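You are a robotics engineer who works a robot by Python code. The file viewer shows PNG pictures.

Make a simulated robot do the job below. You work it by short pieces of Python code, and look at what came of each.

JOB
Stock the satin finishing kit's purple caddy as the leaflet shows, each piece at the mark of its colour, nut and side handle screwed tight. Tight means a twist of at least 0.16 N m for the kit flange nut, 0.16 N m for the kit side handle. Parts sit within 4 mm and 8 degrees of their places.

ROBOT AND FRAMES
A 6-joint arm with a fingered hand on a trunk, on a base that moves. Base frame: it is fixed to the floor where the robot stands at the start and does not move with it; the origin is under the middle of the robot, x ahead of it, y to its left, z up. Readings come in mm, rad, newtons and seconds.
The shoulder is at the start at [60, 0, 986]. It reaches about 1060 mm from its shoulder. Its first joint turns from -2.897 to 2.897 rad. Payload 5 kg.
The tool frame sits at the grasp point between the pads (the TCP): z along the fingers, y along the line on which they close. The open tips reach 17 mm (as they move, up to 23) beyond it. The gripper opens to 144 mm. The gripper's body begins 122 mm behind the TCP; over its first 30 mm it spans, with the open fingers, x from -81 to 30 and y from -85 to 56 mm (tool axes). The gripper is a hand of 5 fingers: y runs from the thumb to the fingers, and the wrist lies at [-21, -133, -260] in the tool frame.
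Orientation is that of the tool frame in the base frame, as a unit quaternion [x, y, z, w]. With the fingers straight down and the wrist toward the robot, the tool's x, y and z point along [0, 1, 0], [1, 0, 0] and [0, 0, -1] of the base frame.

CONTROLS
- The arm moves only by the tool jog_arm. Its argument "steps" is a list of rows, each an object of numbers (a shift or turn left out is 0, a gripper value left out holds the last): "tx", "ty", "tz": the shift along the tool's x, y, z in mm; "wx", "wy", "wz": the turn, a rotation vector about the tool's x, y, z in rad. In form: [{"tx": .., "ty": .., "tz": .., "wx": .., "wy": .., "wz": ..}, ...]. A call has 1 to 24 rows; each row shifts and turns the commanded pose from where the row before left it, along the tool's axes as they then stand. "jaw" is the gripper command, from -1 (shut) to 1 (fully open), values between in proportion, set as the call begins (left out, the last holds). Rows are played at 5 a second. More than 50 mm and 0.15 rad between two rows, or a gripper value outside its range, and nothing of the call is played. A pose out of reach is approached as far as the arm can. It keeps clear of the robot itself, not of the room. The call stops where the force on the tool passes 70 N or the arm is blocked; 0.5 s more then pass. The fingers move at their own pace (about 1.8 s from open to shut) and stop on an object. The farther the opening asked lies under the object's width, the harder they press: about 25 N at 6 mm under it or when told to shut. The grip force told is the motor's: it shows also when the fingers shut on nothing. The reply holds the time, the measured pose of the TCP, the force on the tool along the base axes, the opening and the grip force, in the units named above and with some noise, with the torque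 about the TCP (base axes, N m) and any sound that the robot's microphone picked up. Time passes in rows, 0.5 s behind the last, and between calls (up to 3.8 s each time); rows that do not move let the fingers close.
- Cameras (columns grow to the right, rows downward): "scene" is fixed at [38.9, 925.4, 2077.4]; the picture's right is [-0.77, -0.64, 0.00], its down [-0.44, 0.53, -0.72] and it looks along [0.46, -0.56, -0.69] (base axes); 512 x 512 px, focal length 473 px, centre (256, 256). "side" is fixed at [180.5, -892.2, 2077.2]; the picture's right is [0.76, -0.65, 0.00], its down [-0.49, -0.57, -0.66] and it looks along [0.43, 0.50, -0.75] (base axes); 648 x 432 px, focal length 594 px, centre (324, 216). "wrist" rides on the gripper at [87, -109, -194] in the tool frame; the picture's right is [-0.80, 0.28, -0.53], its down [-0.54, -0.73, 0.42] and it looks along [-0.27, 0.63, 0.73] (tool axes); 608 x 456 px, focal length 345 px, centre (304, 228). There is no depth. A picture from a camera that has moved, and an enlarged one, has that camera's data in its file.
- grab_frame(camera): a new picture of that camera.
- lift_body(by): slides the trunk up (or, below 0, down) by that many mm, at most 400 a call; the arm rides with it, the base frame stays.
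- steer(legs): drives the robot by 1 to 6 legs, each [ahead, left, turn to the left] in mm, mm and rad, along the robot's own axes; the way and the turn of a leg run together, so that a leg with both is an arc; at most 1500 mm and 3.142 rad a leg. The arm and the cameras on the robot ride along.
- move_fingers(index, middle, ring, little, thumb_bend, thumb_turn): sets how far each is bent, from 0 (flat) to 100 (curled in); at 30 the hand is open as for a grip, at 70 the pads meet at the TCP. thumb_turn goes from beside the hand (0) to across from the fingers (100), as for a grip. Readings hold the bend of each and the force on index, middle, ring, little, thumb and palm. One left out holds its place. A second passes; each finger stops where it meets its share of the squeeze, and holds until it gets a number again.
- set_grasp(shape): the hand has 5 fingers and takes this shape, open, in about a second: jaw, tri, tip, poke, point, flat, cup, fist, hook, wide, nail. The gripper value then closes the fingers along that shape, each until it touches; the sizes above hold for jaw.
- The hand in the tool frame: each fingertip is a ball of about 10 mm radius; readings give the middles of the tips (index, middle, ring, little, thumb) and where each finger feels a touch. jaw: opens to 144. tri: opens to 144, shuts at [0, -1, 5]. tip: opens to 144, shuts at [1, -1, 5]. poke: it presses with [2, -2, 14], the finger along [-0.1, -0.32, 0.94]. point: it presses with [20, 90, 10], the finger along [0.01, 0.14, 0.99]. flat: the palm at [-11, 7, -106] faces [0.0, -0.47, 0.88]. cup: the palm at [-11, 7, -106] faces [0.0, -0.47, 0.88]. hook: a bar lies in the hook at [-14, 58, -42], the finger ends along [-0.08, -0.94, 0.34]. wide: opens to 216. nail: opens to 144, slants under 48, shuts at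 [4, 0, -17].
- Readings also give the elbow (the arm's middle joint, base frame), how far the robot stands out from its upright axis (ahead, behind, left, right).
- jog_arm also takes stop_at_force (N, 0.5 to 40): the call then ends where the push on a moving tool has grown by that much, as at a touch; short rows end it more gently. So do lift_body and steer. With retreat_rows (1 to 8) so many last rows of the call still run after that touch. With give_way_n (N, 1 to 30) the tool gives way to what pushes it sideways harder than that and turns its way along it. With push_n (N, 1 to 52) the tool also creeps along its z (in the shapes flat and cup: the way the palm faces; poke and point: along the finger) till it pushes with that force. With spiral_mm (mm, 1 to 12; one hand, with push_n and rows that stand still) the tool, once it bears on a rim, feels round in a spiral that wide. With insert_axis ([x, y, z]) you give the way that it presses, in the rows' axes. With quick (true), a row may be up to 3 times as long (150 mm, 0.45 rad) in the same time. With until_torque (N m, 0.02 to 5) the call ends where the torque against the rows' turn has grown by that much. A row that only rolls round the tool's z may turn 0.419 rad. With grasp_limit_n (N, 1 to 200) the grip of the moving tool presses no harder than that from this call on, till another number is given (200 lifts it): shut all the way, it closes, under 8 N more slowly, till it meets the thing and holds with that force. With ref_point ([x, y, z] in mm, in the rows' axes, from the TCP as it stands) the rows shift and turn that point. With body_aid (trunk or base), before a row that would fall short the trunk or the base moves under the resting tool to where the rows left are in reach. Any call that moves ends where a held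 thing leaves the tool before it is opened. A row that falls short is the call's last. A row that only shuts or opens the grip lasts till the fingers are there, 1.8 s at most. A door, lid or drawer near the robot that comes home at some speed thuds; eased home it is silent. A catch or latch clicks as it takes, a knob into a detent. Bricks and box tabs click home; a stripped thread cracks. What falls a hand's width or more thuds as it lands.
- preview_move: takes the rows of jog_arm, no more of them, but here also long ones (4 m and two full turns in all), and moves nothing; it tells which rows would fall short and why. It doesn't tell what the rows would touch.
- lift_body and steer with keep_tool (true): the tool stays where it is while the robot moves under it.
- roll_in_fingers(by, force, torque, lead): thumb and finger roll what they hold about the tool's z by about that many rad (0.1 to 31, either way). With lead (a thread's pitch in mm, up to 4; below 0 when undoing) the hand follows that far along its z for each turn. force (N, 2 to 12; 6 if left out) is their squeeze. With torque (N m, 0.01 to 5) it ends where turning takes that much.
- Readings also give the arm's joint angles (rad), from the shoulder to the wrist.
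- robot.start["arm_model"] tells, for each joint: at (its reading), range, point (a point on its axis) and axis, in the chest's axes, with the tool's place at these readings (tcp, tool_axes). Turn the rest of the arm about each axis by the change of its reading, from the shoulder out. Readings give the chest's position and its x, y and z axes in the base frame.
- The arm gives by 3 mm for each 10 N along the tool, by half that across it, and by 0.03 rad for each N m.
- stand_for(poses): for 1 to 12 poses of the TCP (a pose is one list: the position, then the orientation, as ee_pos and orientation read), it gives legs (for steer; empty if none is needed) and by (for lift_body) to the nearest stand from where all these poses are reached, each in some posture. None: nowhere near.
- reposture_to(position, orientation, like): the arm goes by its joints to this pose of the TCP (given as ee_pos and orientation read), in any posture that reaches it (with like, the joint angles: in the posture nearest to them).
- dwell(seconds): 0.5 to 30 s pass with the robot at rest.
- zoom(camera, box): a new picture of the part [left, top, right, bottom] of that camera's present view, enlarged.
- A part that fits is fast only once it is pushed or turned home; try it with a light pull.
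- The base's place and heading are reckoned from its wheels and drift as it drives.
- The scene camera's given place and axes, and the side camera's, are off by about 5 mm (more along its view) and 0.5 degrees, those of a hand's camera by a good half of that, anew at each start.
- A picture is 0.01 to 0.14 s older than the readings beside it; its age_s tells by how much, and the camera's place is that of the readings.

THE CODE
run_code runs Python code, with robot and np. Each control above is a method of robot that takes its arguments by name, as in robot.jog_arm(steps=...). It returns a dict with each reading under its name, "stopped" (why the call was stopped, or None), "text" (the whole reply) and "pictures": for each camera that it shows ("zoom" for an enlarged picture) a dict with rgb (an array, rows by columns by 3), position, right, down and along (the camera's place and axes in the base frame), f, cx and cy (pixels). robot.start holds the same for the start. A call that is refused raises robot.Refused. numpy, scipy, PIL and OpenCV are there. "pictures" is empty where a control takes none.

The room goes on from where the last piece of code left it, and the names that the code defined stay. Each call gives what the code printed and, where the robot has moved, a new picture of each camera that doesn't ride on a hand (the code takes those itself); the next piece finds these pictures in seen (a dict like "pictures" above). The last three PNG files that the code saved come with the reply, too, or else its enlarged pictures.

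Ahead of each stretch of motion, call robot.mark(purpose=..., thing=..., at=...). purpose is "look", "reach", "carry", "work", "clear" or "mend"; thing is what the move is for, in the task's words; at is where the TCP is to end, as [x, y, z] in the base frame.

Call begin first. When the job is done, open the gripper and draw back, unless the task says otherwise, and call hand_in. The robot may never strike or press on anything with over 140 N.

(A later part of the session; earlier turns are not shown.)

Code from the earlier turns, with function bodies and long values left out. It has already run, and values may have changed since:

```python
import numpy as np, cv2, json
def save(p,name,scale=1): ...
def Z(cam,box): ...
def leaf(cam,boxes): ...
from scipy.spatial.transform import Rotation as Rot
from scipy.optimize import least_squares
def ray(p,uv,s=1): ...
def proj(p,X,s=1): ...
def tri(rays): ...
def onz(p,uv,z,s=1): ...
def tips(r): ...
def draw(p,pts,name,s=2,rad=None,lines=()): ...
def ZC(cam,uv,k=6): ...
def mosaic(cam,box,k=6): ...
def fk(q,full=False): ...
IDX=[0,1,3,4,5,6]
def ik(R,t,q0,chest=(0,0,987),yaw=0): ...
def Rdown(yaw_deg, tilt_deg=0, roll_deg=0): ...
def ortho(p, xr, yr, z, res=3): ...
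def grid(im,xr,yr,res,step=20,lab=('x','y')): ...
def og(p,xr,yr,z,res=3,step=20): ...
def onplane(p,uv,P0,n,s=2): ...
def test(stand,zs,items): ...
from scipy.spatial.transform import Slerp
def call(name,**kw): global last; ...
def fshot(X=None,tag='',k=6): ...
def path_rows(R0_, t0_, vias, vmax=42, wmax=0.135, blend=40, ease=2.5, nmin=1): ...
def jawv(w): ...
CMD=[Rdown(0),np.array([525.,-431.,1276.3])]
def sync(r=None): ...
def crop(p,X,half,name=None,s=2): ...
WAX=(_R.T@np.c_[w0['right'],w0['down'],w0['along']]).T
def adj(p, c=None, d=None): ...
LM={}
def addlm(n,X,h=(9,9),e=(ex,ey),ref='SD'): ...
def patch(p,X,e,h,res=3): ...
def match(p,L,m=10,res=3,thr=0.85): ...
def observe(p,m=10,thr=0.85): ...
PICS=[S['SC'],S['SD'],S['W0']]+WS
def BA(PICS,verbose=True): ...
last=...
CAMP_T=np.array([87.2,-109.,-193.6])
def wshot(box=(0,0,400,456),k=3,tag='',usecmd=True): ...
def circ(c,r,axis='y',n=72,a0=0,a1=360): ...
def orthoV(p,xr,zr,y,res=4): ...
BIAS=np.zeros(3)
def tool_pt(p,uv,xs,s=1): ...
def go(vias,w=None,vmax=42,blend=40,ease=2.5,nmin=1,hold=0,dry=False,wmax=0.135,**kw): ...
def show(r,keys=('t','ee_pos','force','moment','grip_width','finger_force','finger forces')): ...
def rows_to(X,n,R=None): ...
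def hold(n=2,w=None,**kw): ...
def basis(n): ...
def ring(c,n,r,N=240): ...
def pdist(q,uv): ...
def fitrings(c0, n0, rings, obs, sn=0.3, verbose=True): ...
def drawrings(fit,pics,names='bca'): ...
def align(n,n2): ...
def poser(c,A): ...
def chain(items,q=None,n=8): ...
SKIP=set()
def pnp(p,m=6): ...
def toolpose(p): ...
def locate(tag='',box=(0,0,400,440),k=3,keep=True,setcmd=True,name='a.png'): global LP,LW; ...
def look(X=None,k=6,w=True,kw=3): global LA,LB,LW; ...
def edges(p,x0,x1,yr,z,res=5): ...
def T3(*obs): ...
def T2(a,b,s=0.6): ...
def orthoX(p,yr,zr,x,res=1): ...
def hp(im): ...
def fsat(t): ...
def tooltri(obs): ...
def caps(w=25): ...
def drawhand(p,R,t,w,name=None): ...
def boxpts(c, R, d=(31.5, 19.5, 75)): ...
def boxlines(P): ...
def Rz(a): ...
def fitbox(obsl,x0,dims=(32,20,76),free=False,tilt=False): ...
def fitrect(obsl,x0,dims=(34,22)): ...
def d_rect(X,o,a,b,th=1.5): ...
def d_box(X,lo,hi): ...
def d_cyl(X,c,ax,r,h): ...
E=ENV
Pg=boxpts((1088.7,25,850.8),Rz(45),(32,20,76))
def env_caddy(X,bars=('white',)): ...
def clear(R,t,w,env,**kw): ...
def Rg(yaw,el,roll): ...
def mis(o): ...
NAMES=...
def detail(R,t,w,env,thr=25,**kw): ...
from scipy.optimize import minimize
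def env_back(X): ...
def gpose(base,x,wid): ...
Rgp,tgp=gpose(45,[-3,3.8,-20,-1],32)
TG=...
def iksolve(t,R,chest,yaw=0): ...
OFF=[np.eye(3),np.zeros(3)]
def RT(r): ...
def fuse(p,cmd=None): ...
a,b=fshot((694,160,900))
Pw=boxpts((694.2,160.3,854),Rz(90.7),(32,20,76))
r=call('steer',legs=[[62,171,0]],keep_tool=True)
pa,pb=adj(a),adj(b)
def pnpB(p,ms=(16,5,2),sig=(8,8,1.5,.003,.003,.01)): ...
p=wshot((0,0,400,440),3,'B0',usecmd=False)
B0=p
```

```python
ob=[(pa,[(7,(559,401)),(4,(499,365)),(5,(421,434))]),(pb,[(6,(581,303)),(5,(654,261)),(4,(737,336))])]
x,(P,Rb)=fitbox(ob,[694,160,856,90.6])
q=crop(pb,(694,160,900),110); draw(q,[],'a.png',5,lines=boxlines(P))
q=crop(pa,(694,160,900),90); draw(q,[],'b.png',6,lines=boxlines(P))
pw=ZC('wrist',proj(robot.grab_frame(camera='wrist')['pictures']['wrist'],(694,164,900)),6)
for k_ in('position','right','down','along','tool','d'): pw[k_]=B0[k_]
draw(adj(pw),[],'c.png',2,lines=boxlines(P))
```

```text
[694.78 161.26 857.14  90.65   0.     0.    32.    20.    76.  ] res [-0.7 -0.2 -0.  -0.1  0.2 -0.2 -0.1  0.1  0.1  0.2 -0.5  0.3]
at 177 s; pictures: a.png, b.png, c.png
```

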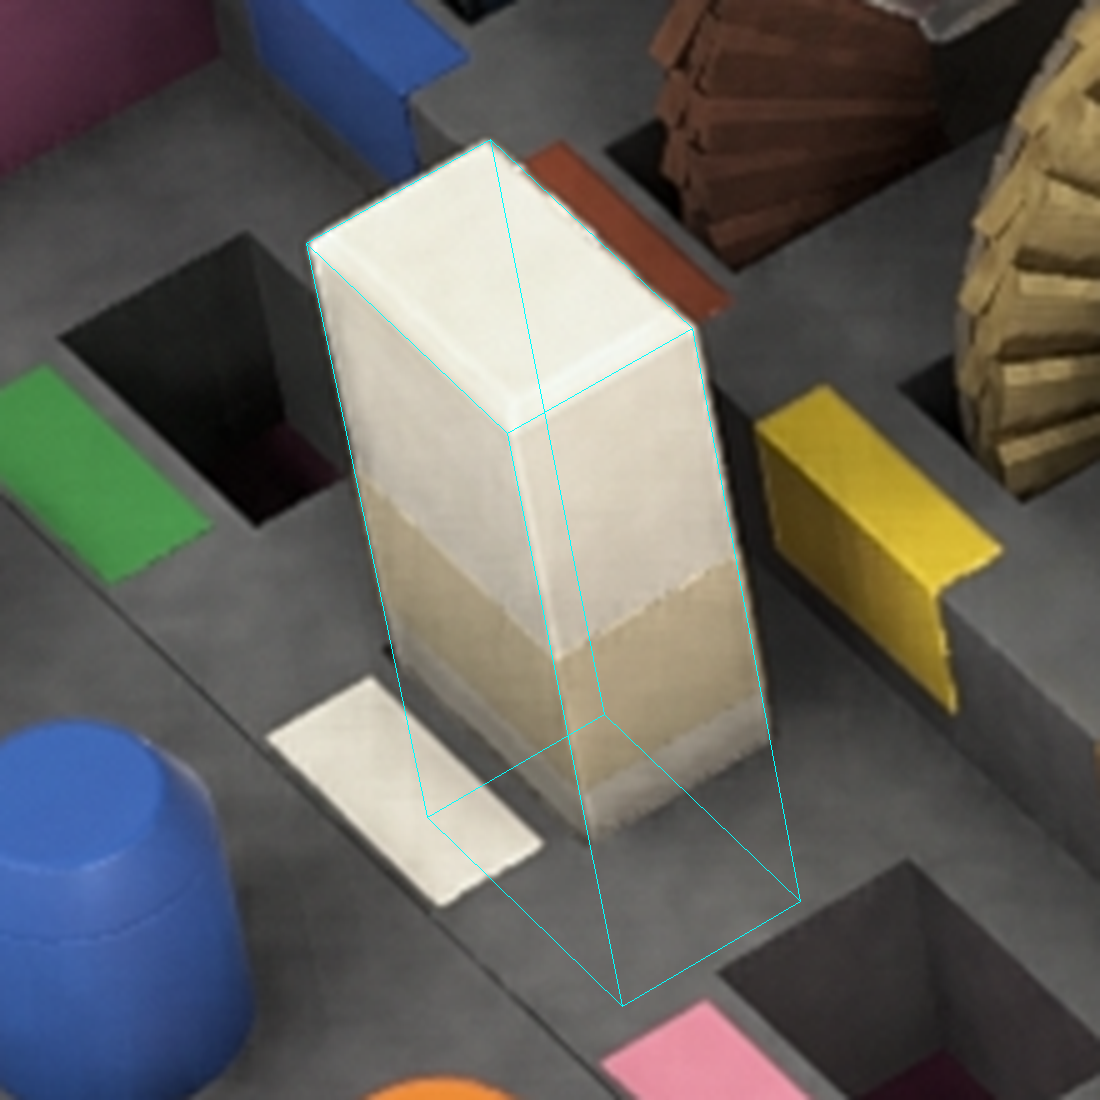

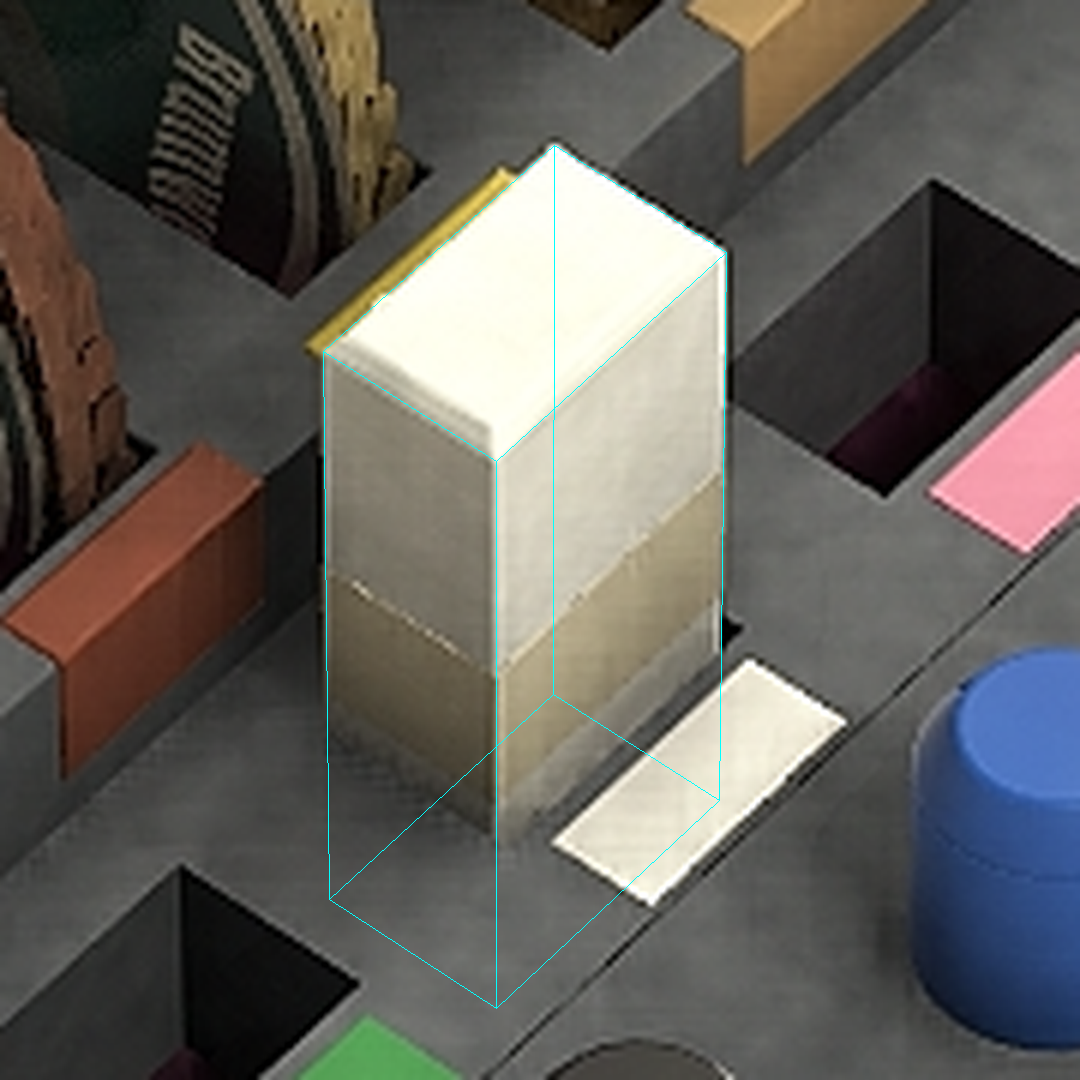

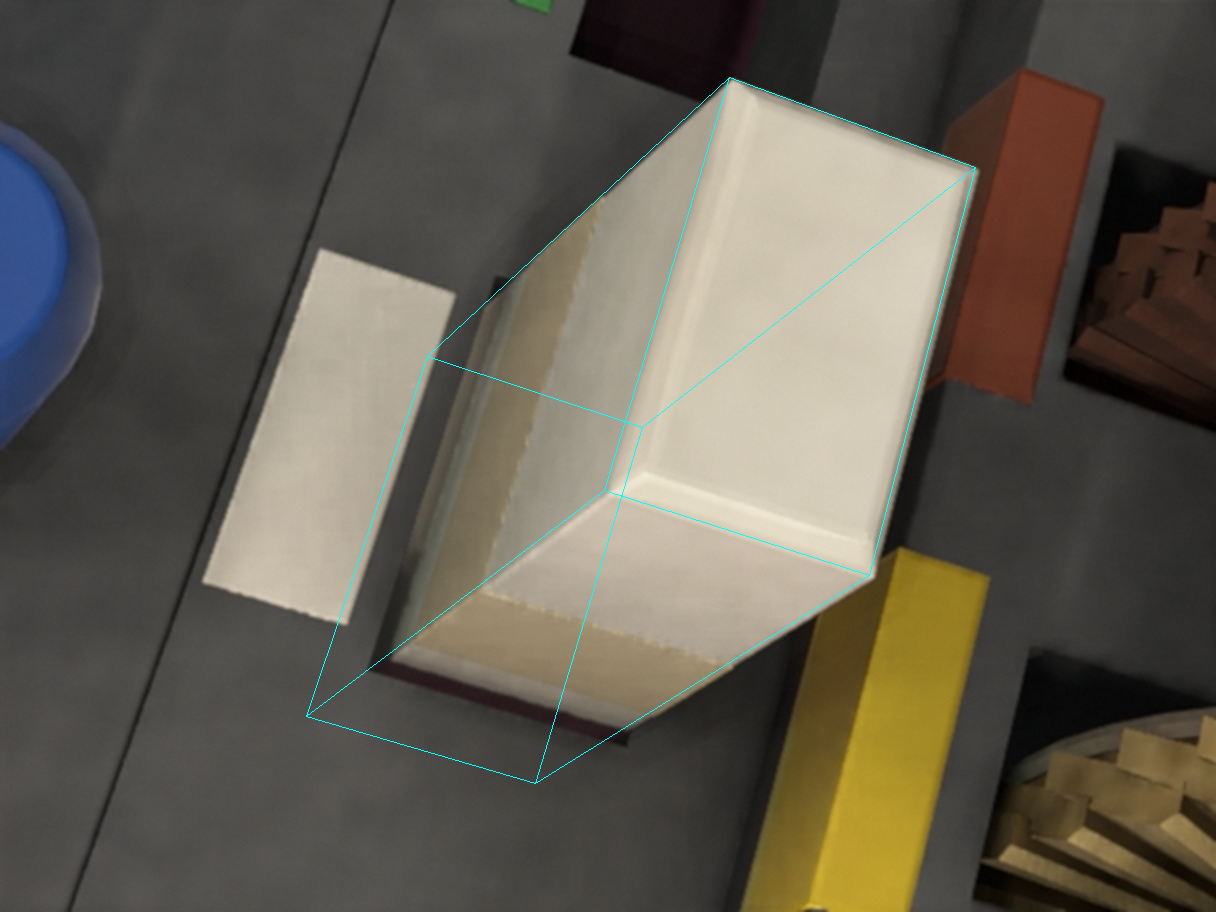

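```python
def setoff(dt,dyaw,about):
    Rn=Rz(dyaw); about=np.array(about,float)
    OFF[0],OFF[1]=Rn@OFF[0],Rn@(OFF[1]-about)+about+np.array(dt,float)
setoff([-1.3,-4.0,0],-0.04,[722,146,0]); sync(); CMD[0],CMD[1]=toolpose(B0); print(CMD[1])
def chain(items,q=None,n=8,quiet=False):
    q=np.array(last['joint angles']) if q is None else q; ch=OFF[0]@np.array(last['chest position'])+OFF[1]; A=np.array(last['chest axes']); yaw=np.arctan2(A[0][1],A[0][0])+np.arctan2(OFF[0][1,0],OFF[0][0,0])
    Rc,tc=CMD[0],CMD[1]
    for X,Rt in items:
        if Rt is None: Rt=Rc
        if np.isscalar(Rt): Rt=Rdown(Rt)
        sl=Slerp([0,1],Rot.from_matrix([Rc,Rt])); em=0; q5=9
        for s in np.linspace(0,1,n+1)[1:]:
            q,e=ik(sl(s).as_matrix(),tc+(np.array(X)-tc)*s,q,chest=ch,yaw=yaw); em=max(em,e); q5=min(q5,abs(q[5]))
        Rc,tc=Rt,np.array(X,float); print(np.round(X),np.round(q[IDX],2),'err',round(e,1),round(em,1),'minbend',round(q5,2))
    return q
for dz in range(0,240,15):
    t=tgp+[0,0,dz]; c=clear(Rgp,t,46,env_back)
    best=max(((clear(Rgp,t+[dx,dy,0],46,env_back)[0],dx,dy) for dx in range(-40,21,2) for dy in range(-20,21,2)))
    print(dz,round(c[0],1),c[1],NAMES[c[2]],'best',np.round(best,1))
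for z in(1060,1080,1100,1120):
    print(z,[round(clear(Rgp,np.array([x,25,z]),46,env_back)[0]) for x in range(900,1095,15)])
print(tgp)
```

```text
[ 721.45  142.64 1019.62]
0 5.6 RT palmI best [ 6.4 -2.  -2. ]
15 2.6 RT palmI best [ 6.  0. -4.]
30 -0.6 RT palmI best [ 6.  0. -8.]
45 -3.8 RT palmI best [  8.2  -4.  -16. ]
60 -7.0 RT palmI best [  9.8  -2.  -20. ]
75 -9.8 RT palmI best [  7.8   0.  -20. ]
90 -3.6 RT palmI best [  7.8   0.  -20. ]
105 7.6 wall l0 best [  9.7  -2.  -14. ]
120 7.6 wall l0 best [15.2 -8.  20. ]
135 7.6 wall l0 best [ 17.6 -10.   -2. ]
150 7.6 wall l0 best [ 20.8 -14.   20. ]
165 7.6 wall l0 best [ 23.5 -16.    8. ]
180 7.6 wall l0 best [ 25.5 -18.    8. ]
195 7.6 wall l0 best [ 27.9 -22.   10. ]
210 7.6 wall l0 best [ 31.5 -24.   10. ]
225 7.6 wall l0 best [ 37.5 -30.    8. ]
1060 [85, 72, 60, 48, 37, 27, 17, 7, -2, -6, -6, 7, 16]
1080 [94, 82, 69, 57, 45, 34, 24, 15, 5, -3, 3, 15, 16]
1100 [103, 91, 79, 67, 54, 43, 32, 22, 12, 8, 13, 17, 16]
1120 [111, 101, 88, 76, 64, 52, 40, 29, 21, 19, 19, 18, 16]
[1088.59   25.62  922.63]
at 177 s; pictures: none, as the robot has not moved
```

```python
def segclear(p0,p1,w,n=14,bar=None):
    sl=Slerp([0,1],Rot.from_matrix([p0[1],p1[1]])); out=[]
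    for s in np.linspace(0,1,n): out.append(clear(sl(s).as_matrix(),p0[0]+(p1[0]-p0[0])*s,w,env_back)[0])
    return np.array(out)
def mk(x):
    R0_,t0_=gpose(45,x[:4],32)
    p1=(t0_+[x[4],x[5],90],Rdown(45+x[0]+x[6],x[1]+x[7],x[2]+x[8]))
    p2=(np.array([1050+x[9],25+x[10],1115.]),p1[1])
    return (t0_,R0_),p1,p2
def cost(x):
    p0,p1,p2=mk(x); c=np.r_[segclear(p0,p1,46,8),segclear(p1,p2,46,8)]
    return np.log(np.exp(-c/1.5).sum())*1.5+3*max(np.hypot(x[0],x[1])-7,0)+3*max(abs(x[3])-1.5,0)+0.002*(x[6:9]**2).sum()
best=None
for k in range(4):
    x0=np.array([-3,3.8,-20,-1,-2,-20,0,0,0,0,0.])
    s=minimize(cost,x0,method='Nelder-Mead',options=dict(maxfev=1500,initial_simplex=x0+np.random.randn(12,11)*4))
    print(round(s.fun,2),s.x.round(1))
    if best is None or s.fun<best.fun: best=s
GP0,GP1,GP2=mk(best.x); print(segclear(GP0,GP1,46).round(1),segclear(GP1,GP2,46).round(1)); 
GP3=(np.array([900,70,1100.]),GP1[1]); print(segclear(GP2,GP3,46).round(1))
detail(GP0[1],GP0[0],46,env_back,thr=16)
chain([GP3,GP2,GP1,GP0])
```

```text
-3.76 [ -3.6   3.7 -19.6  -1.5  -3.4 -24.3  -7.6   0.2   0.3  14.7   7.5]
-3.68 [ -3.1   4.  -19.2  -0.6  -8.6 -20.6  -9.5   0.2   3.2  -3.2   6.2]
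-3.63 [ -6.1   3.4 -19.2  -1.5   0.5 -26.1  -7.6  -0.9  -2.1  -2.9   3.4]
-3.61 [ -6.    3.3 -19.1  -1.5  -6.6 -27.8 -11.    1.9  -1.    5.6  -5.1]
[6.7 6.4 6.6 6.2 6.3 6.9 7.2 7.5 7.8 8.  8.2 8.3 8.5 8.7] [ 8.7  8.5  8.7 10.1 11.5 13.  14.4 15.9 17.3 19.1 21.2 23.4 25.6 27.6]
[27.6 21.  11.   5.   7.5 15.1 24.4 34.4 44.7 55.1 65.5 75.9 86.3 96.8]
   RT palmI 7@[1047, 61, 1052]
   SF palmR 12@[1039, 11, 1093]; palmL 14@[1057, 3, 1094]; wr0 7@[1017, 16, 1104]
   wall r0 12@[1129, 35, 978]; r1 12@[1129, 35, 978]; l0 7@[1135, 36, 1050]; l1 9@[1133, 20, 998]; palmR 16@[1120, 53, 1041]; palmL 9@[1129, 33, 1053]
[ 900.   70. 1100.] [ 0.17 -0.02  1.82  0.07  0.84 -1.26] err 0.0 0.0 minbend 0.84
[1065.   32. 1115.] [ 0.18  0.48  1.15 -0.03  1.05 -1.28] err 0.0 0.0 minbend 0.85
[1086.    1. 1013.] [ 0.23  0.59  1.23  0.12  0.85 -1.35] err 0.0 0.0 minbend 0.85
[1089.   25.  923.] [ 0.21  0.67  1.33  0.35  0.7  -1.6 ] err 0.0 0.0 minbend 0.7
at 177 s; pictures: none, as the robot has not moved
```

```python
GP2=(np.array([1068,26,1115.]),GP1[1]); GP3=(np.array([930,40,1128.]),GP1[1])
print(segclear(GP3,GP2,46).round(0),segclear(GP2,GP1,46).round(0))
go([GP3,GP2],w=44,blend=60,ease=3)
p=wshot((0,0,400,440),3,'B1',usecmd=False); pnpB(p,sig=(2,2,1.5,.003,.003,.004)); print(toolpose(p)[1]-p['tool'][1],toolpose(p)[1]-CMD[1]); B1=p
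LL=[[E['RT_BR'],E['RT_TR'],E['RT_TL']],[E['SF_BL'],E['SF_TL'],E['SF_TR']]]
draw(adj(p),[],'a.png',1,lines=boxlines(Pg)+LL)
R,t=toolpose(p); a,b=fshot(t+[-20,0,80],k=4); drawhand(adj(a),R,t,46,'b.png'); drawhand(adj(b),R,t,46,'c.png')
```

```text
[86. 77. 67. 58. 49. 41. 33. 26. 20. 18. 19. 24. 23. 22.] [22. 20. 18. 17. 15. 14. 13. 12. 11. 10.  9.  8.  8.  9.]
t 180.8 | ee_pos [1066.3, 28.5, 1112.1] | force [-0.4, 0.2, -0.1] | moment [0.01, 0.02, 0.03] | grip_width 41.6 | finger_force 0.0 | finger forces [0.1, 0.0, 0.0, 0.0, 0.1, 0.0] | yaw 33.8 tilt 19.5
    meas-cmd [-3.08 -1.74 -2.9 ] [ 0.13  0.17 -0.03]
marks ['rt20', 'rt30', 'rt31', 'rt40', 'rt41', 'rt50', 'rt51'] [0.  0.  0.  0.1 0.  0.1 0. ] d [0.48 0.79 0.39] [-0.03 -0.01  0.01]
[0.51 0.72 0.44] [-1.83 -0.96 -2.12]
at 181 s; pictures: scene, side, a.png, b.png, c.png
```

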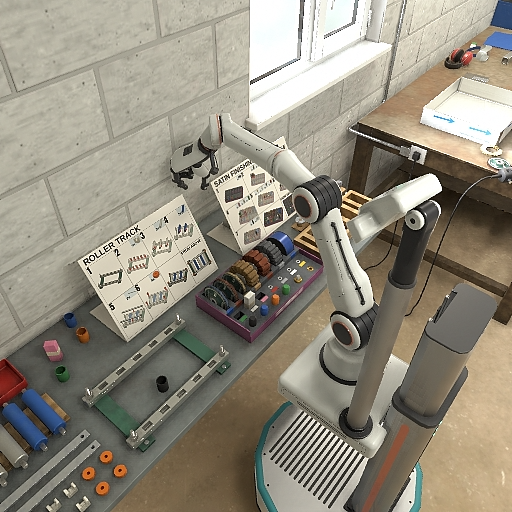

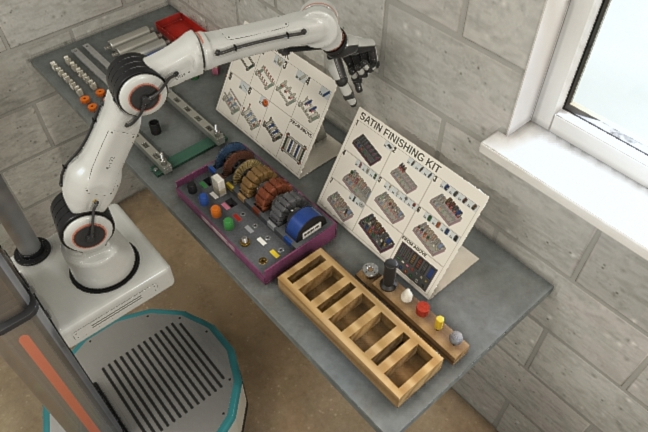

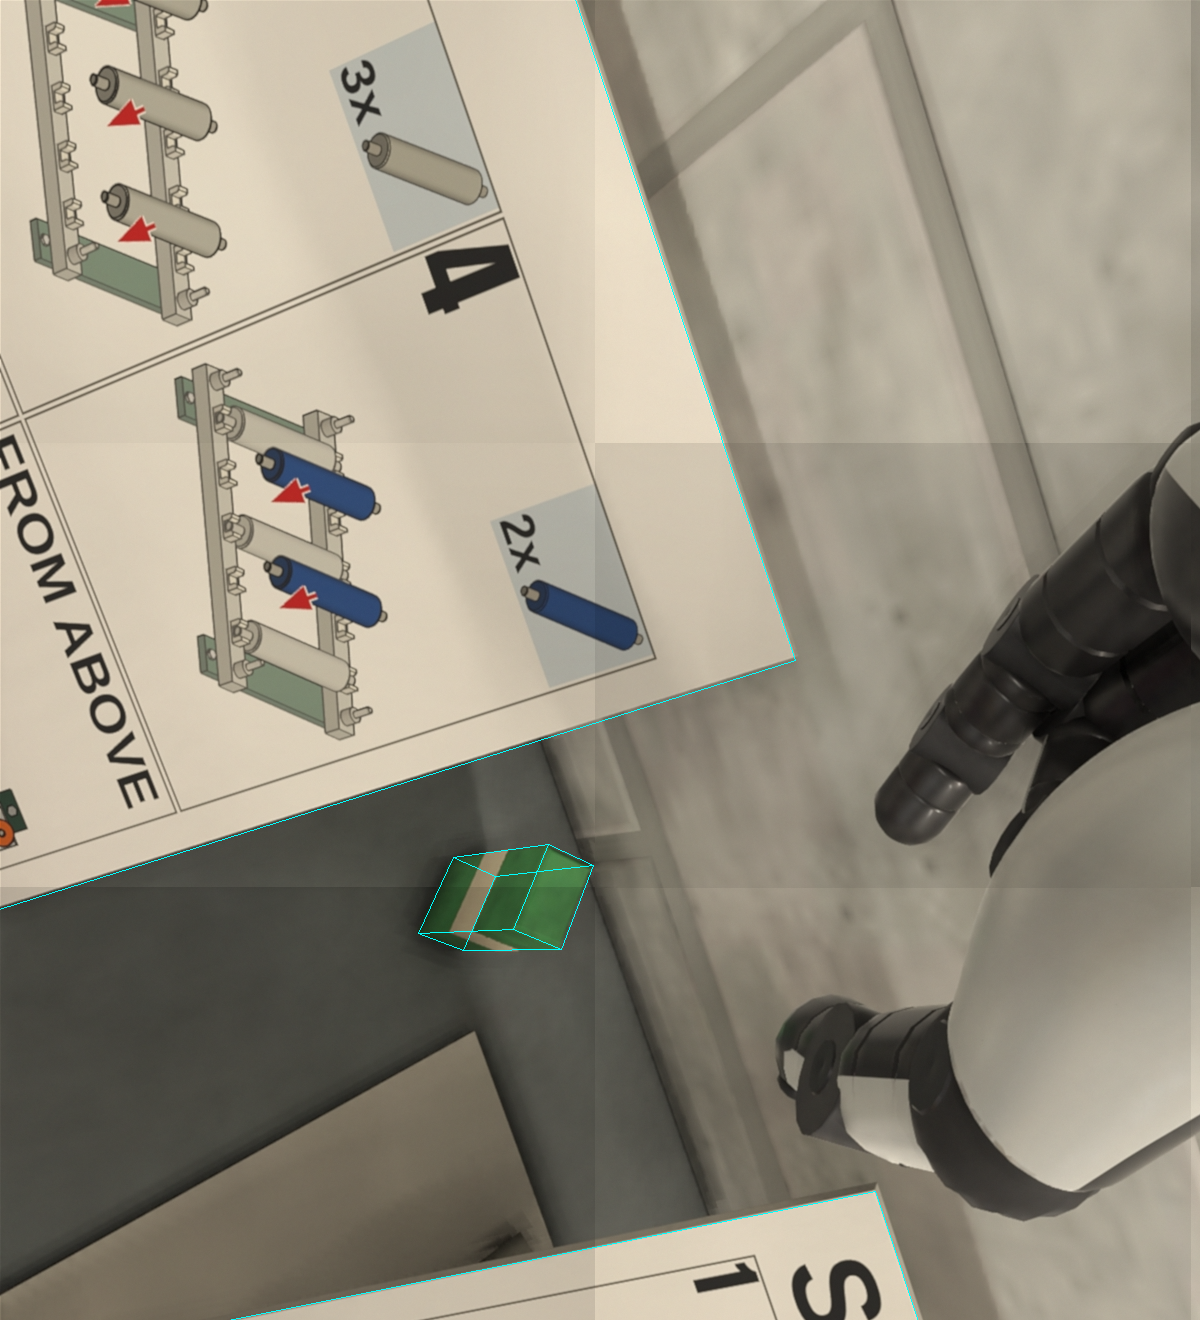

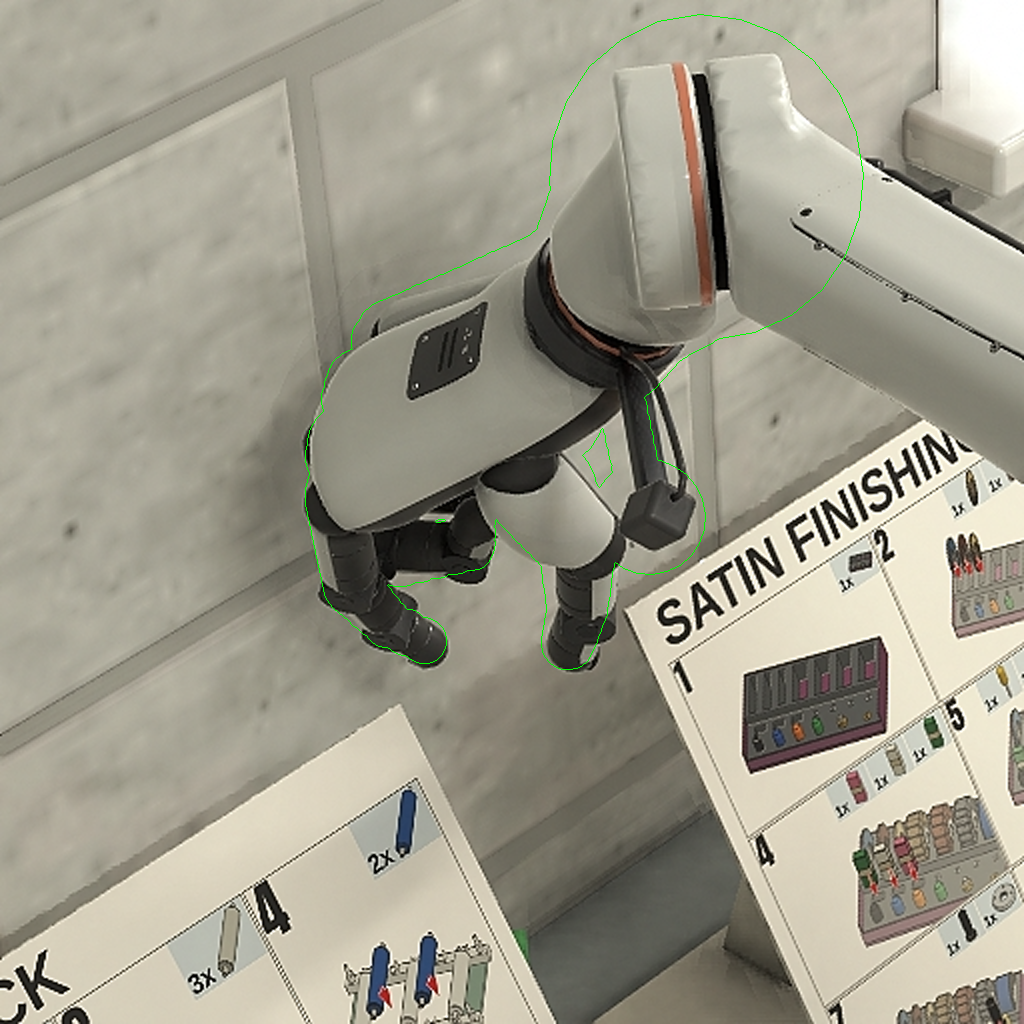

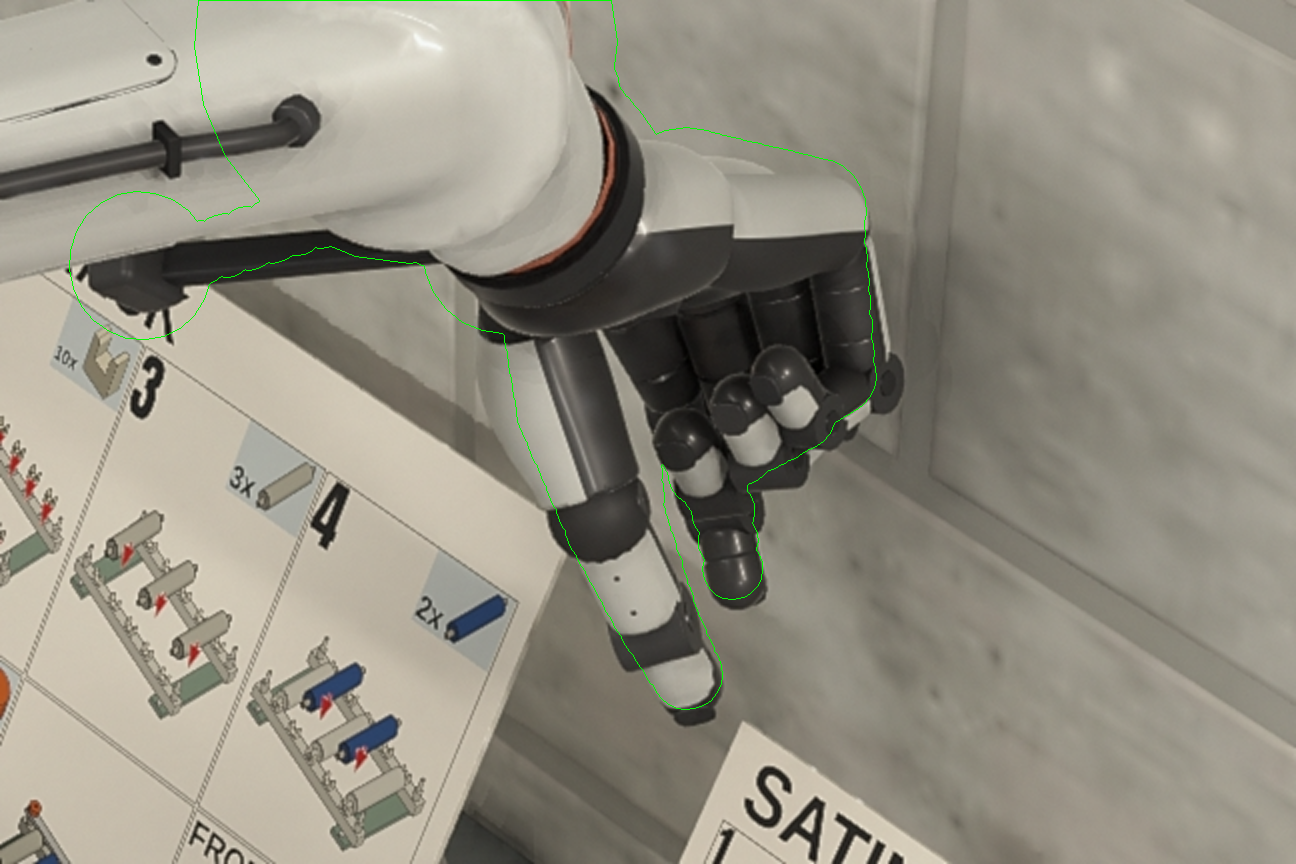

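```python
pa,pb,pw=adj(a),adj(b),adj(B1)
ims=[orthoX(q,(-50,250),(900,1250),1153.5,1.4) for q in(pa,pb,pw)]
save(np.hstack(ims),'a.png')
def caps(w=25):
    y=w/2+9
    C=[((0,y,5),(2,y+12,-10),10,10.5),((2,y+12,-10),(7,y*0.75+27,-43),11,13),((7,y*0.75+27,-43),(15,43,-108),13,13),
       ((0,-y,6),(0,-y*0.75-17,-20),11.5,13),((0,-y*0.75-17,-20),(0,-y*0.35-38,-62),13,16),((0,-y*0.35-38,-62),(6,-47,-98),16,25),((6,-47,-98),(6,-42,-130),25,20),
       ((-14,48,-105),(-13,38,-36),13,14),((-13,38,-36),(-12,2,-42),14,12),((-12,2,-42),(-12,-5,-67),12,10),
       ((-44,44,-108),(-38,36,-46),13,14),((-38,36,-46),(-35,0,-53),14,12),((-35,0,-53),(-35,-9,-79),12,10),
       ((-69,30,-112),(-61,27,-58),12,13),((-61,27,-58),(-53,-5,-65),13,12),((-53,-5,-65),(-51,-12,-88),12,10),
       ((12,35,-112),(5,-55,-160),17,24),((-14,38,-110),(-15,-58,-165),18,26),((-40,34,-114),(-35,-58,-165),18,26),((-64,26,-118),(-52,-50,-160),16,24),
       ((-21,-72,-180),(-21,-91,-204),37,37),((-21,-91,-204),(-21,-120,-243),37,48),((-21,-133,-260),(-21,-133,-260),58,58),
       ((10,-90,-200),(87,-113,-200),9,9),((90,-115,-202),(90,-115,-202),21,21)]
    P=[];Rr=[];ID=[]
    for i,(a,b,r0,r1) in enumerate(C):
        a,b=np.array(a,float),np.array(b,float); n=max(int(np.linalg.norm(a-b)/7),1)
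        for s in np.linspace(0,1,n+1): P.append(a+(b-a)*s);Rr.append(r0+(r1-r0)*s);ID.append(i)
    return np.array(P),np.array(Rr),np.array(ID)
HC={}
drawhand(pa,R,t,42,'b.png'); drawhand(pb,R,t,42,'c.png')
print(segclear(GP2,GP1,42).round(0),segclear(GP1,GP0,42).round(0)); detail(GP0[1],GP0[0],42,env_back,thr=16)
```

```text
[23. 21. 19. 17. 16. 15. 14. 12. 11. 10.  9.  8.  8.  8.] [8. 7. 7. 6. 6. 6. 5. 5. 5. 4. 4. 4. 3. 3.]
   RT palmI 7@[1047, 61, 1052]
   SF palmR 12@[1039, 11, 1093]; palmL 14@[1057, 3, 1094]; wr0 7@[1017, 16, 1104]
   wall r0 8@[1132, 36, 976]; r1 8@[1132, 36, 976]; l0 3@[1138, 18, 996]; l1 3@[1138, 18, 996]; palmR 16@[1120, 53, 1041]; palmL 9@[1129, 33, 1053]
at 181 s; pictures: a.png, b.png, c.png
```

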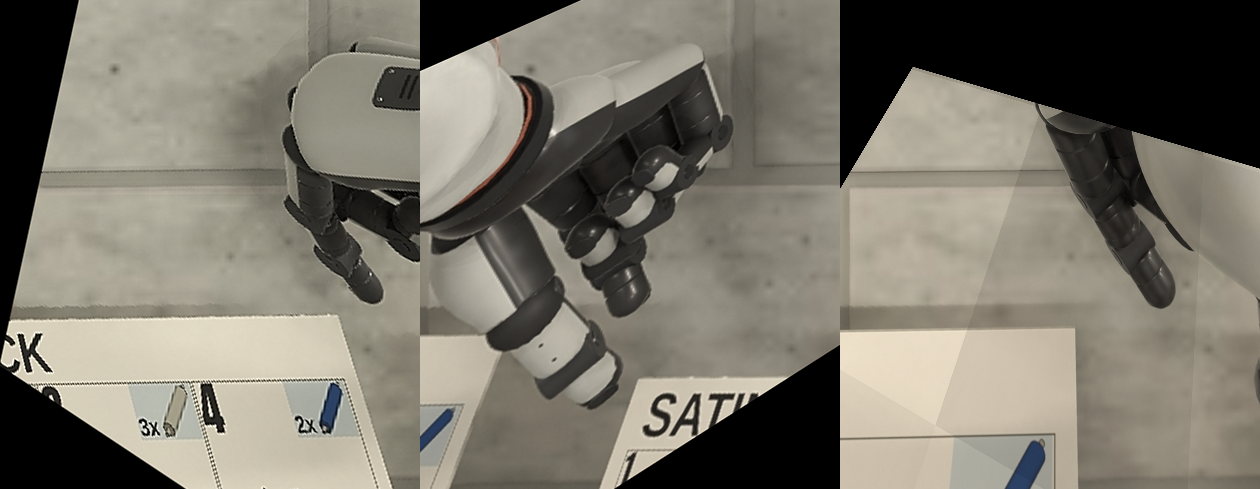

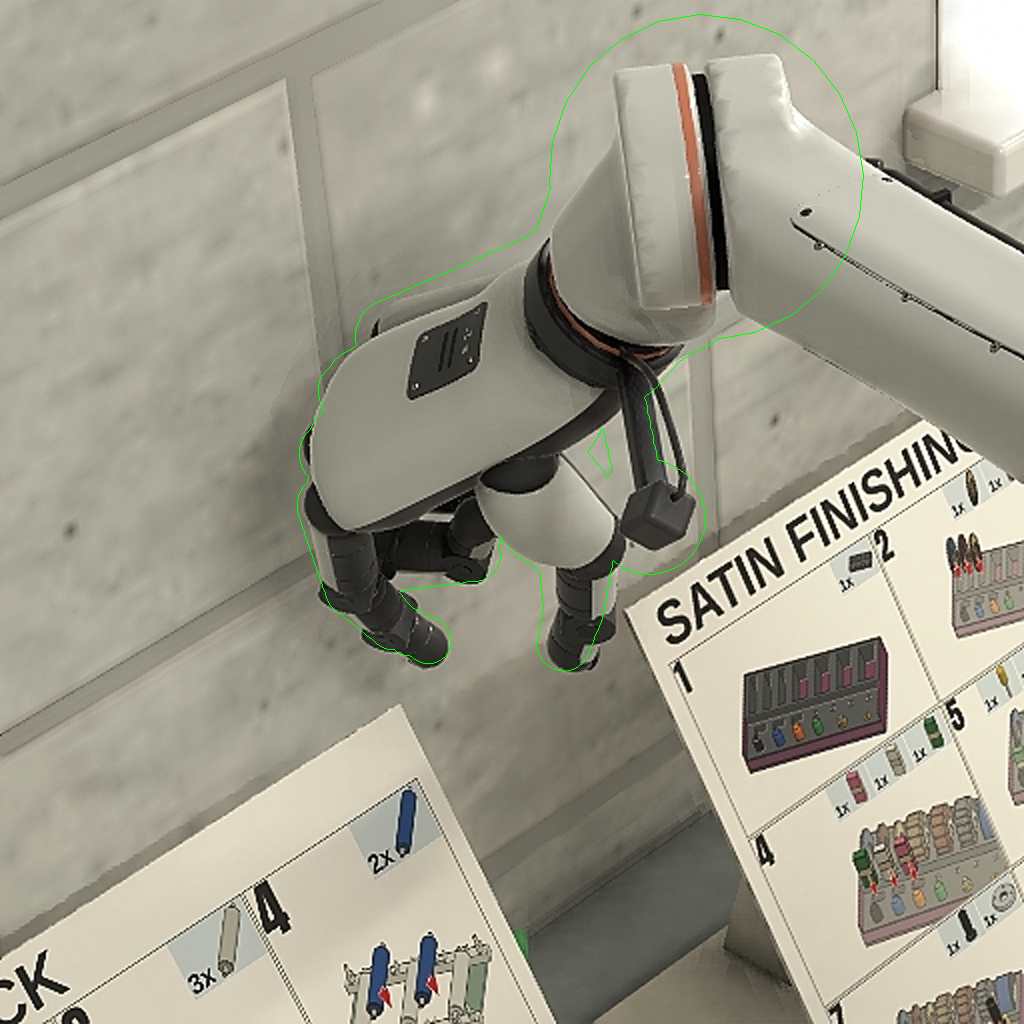

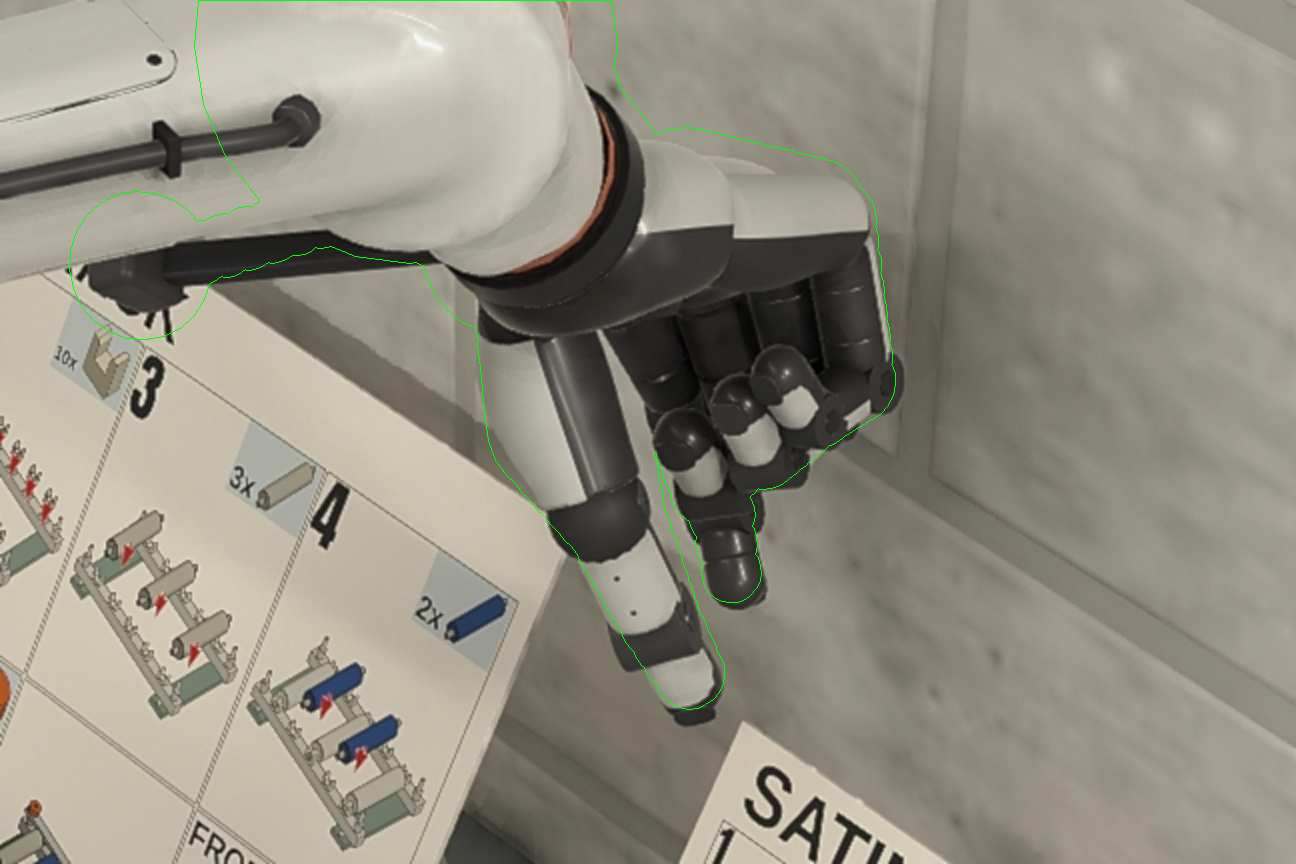

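```python
CMD[0],CMD[1]=toolpose(B1); cur=(CMD[1].copy(),CMD[0].copy())
def mk(x):
    R0_,t0_=gpose(45,x[:4],32)
    return (t0_,R0_),(t0_+[x[4],x[5],90],Rdown(45+x[0]+x[6],x[1]+x[7],x[2]+x[8]))
def cost(x):
    p0,p1=mk(x); c=np.r_[segclear(p0,p1,42,8),segclear(p1,cur,42,8)]
    return np.log(np.exp(-c/1.2).sum())*1.2+3*max(np.hypot(x[0],x[1])-8,0)+3*max(abs(x[3])-1.5,0)+0.002*((x[6:9]-[-7.6,0,0])**2).sum()
x0=best.x[:9].copy(); bb=None
for k in range(3):
    s=minimize(cost,x0,method='Nelder-Mead',options=dict(maxfev=1500,initial_simplex=x0+np.random.randn(10,9)*2)); print(round(s.fun,2),s.x.round(1))
    if bb is None or s.fun<bb.fun: bb=s
GP0,GP1=mk(bb.x); c1,c0=segclear(cur,GP1,42),segclear(GP1,GP0,42); print(c1.round(0),c0.round(0)); detail(GP0[1],GP0[0],42,env_back,thr=12)
if min(c1.min(),c0.min())>4:
    go([GP1],vmax=18)
    p=wshot((0,0,400,440),3,'B2',usecmd=False); ok=pnpB(p,ms=(6,2),sig=(1.5,1.5,1.5,.003,.003,.004)); print(toolpose(p)[1]-p['tool'][1],toolpose(p)[1]-CMD[1]); B2=p
    draw(adj(p),[],'a.png',1,lines=boxlines(Pg)+LL)
    R,t=toolpose(p); a,b=fshot(t+[-20,0,80],k=4); drawhand(adj(a),R,t,42,'b.png'); drawhand(adj(b),R,t,42,'c.png')
```

```text
-3.36 [ -2.4   3.5 -19.3   1.4  -5.  -20.   -8.2   0.1   3.7]
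-3.74 [ -7.5   2.8 -18.    1.5  -5.9 -29.2  -6.    3.9  -1.4]
-3.52 [ -4.3   3.3 -18.8   1.5  -9.  -21.   -9.6   2.    4.3]
[21. 19. 18. 16. 15. 13. 12. 11. 11. 10.  9.  8.  8.  8.] [8. 8. 8. 8. 8. 8. 7. 7. 7. 6. 5. 6. 6. 5.]
   RT palmI 6@[1043, 58, 1058]
   SF palmR 12@[1037, 11, 1093]; palmL 12@[1054, 2, 1094]; wr0 9@[1015, 17, 1104]
   wall r0 9@[1131, 33, 977]; r1 9@[1131, 33, 977]; l0 5@[1136, 14, 996]; l1 5@[1136, 14, 996]; palmL 10@[1128, 28, 1054]
t 182.9 | ee_pos [1081.8, 2.9, 1015.3] | force [-0.3, -0.2, 0.6] | moment [-0.01, 0.03, 0.01] | grip_width 41.6 | finger_force 0.1 | finger forces [0.0, 0.0, 0.0, 0.0, 0.0, 0.0] | yaw 31.5 tilt 20.0
    meas-cmd [-0.71  0.59  2.18] [ 0.47 -0.28 -0.03]
few marks ['rt30', 'rt40']
[0. 0. 0.] [0.28 0.49 1.54]
at 183 s; pictures: scene, side, a.png, b.png, c.png
```

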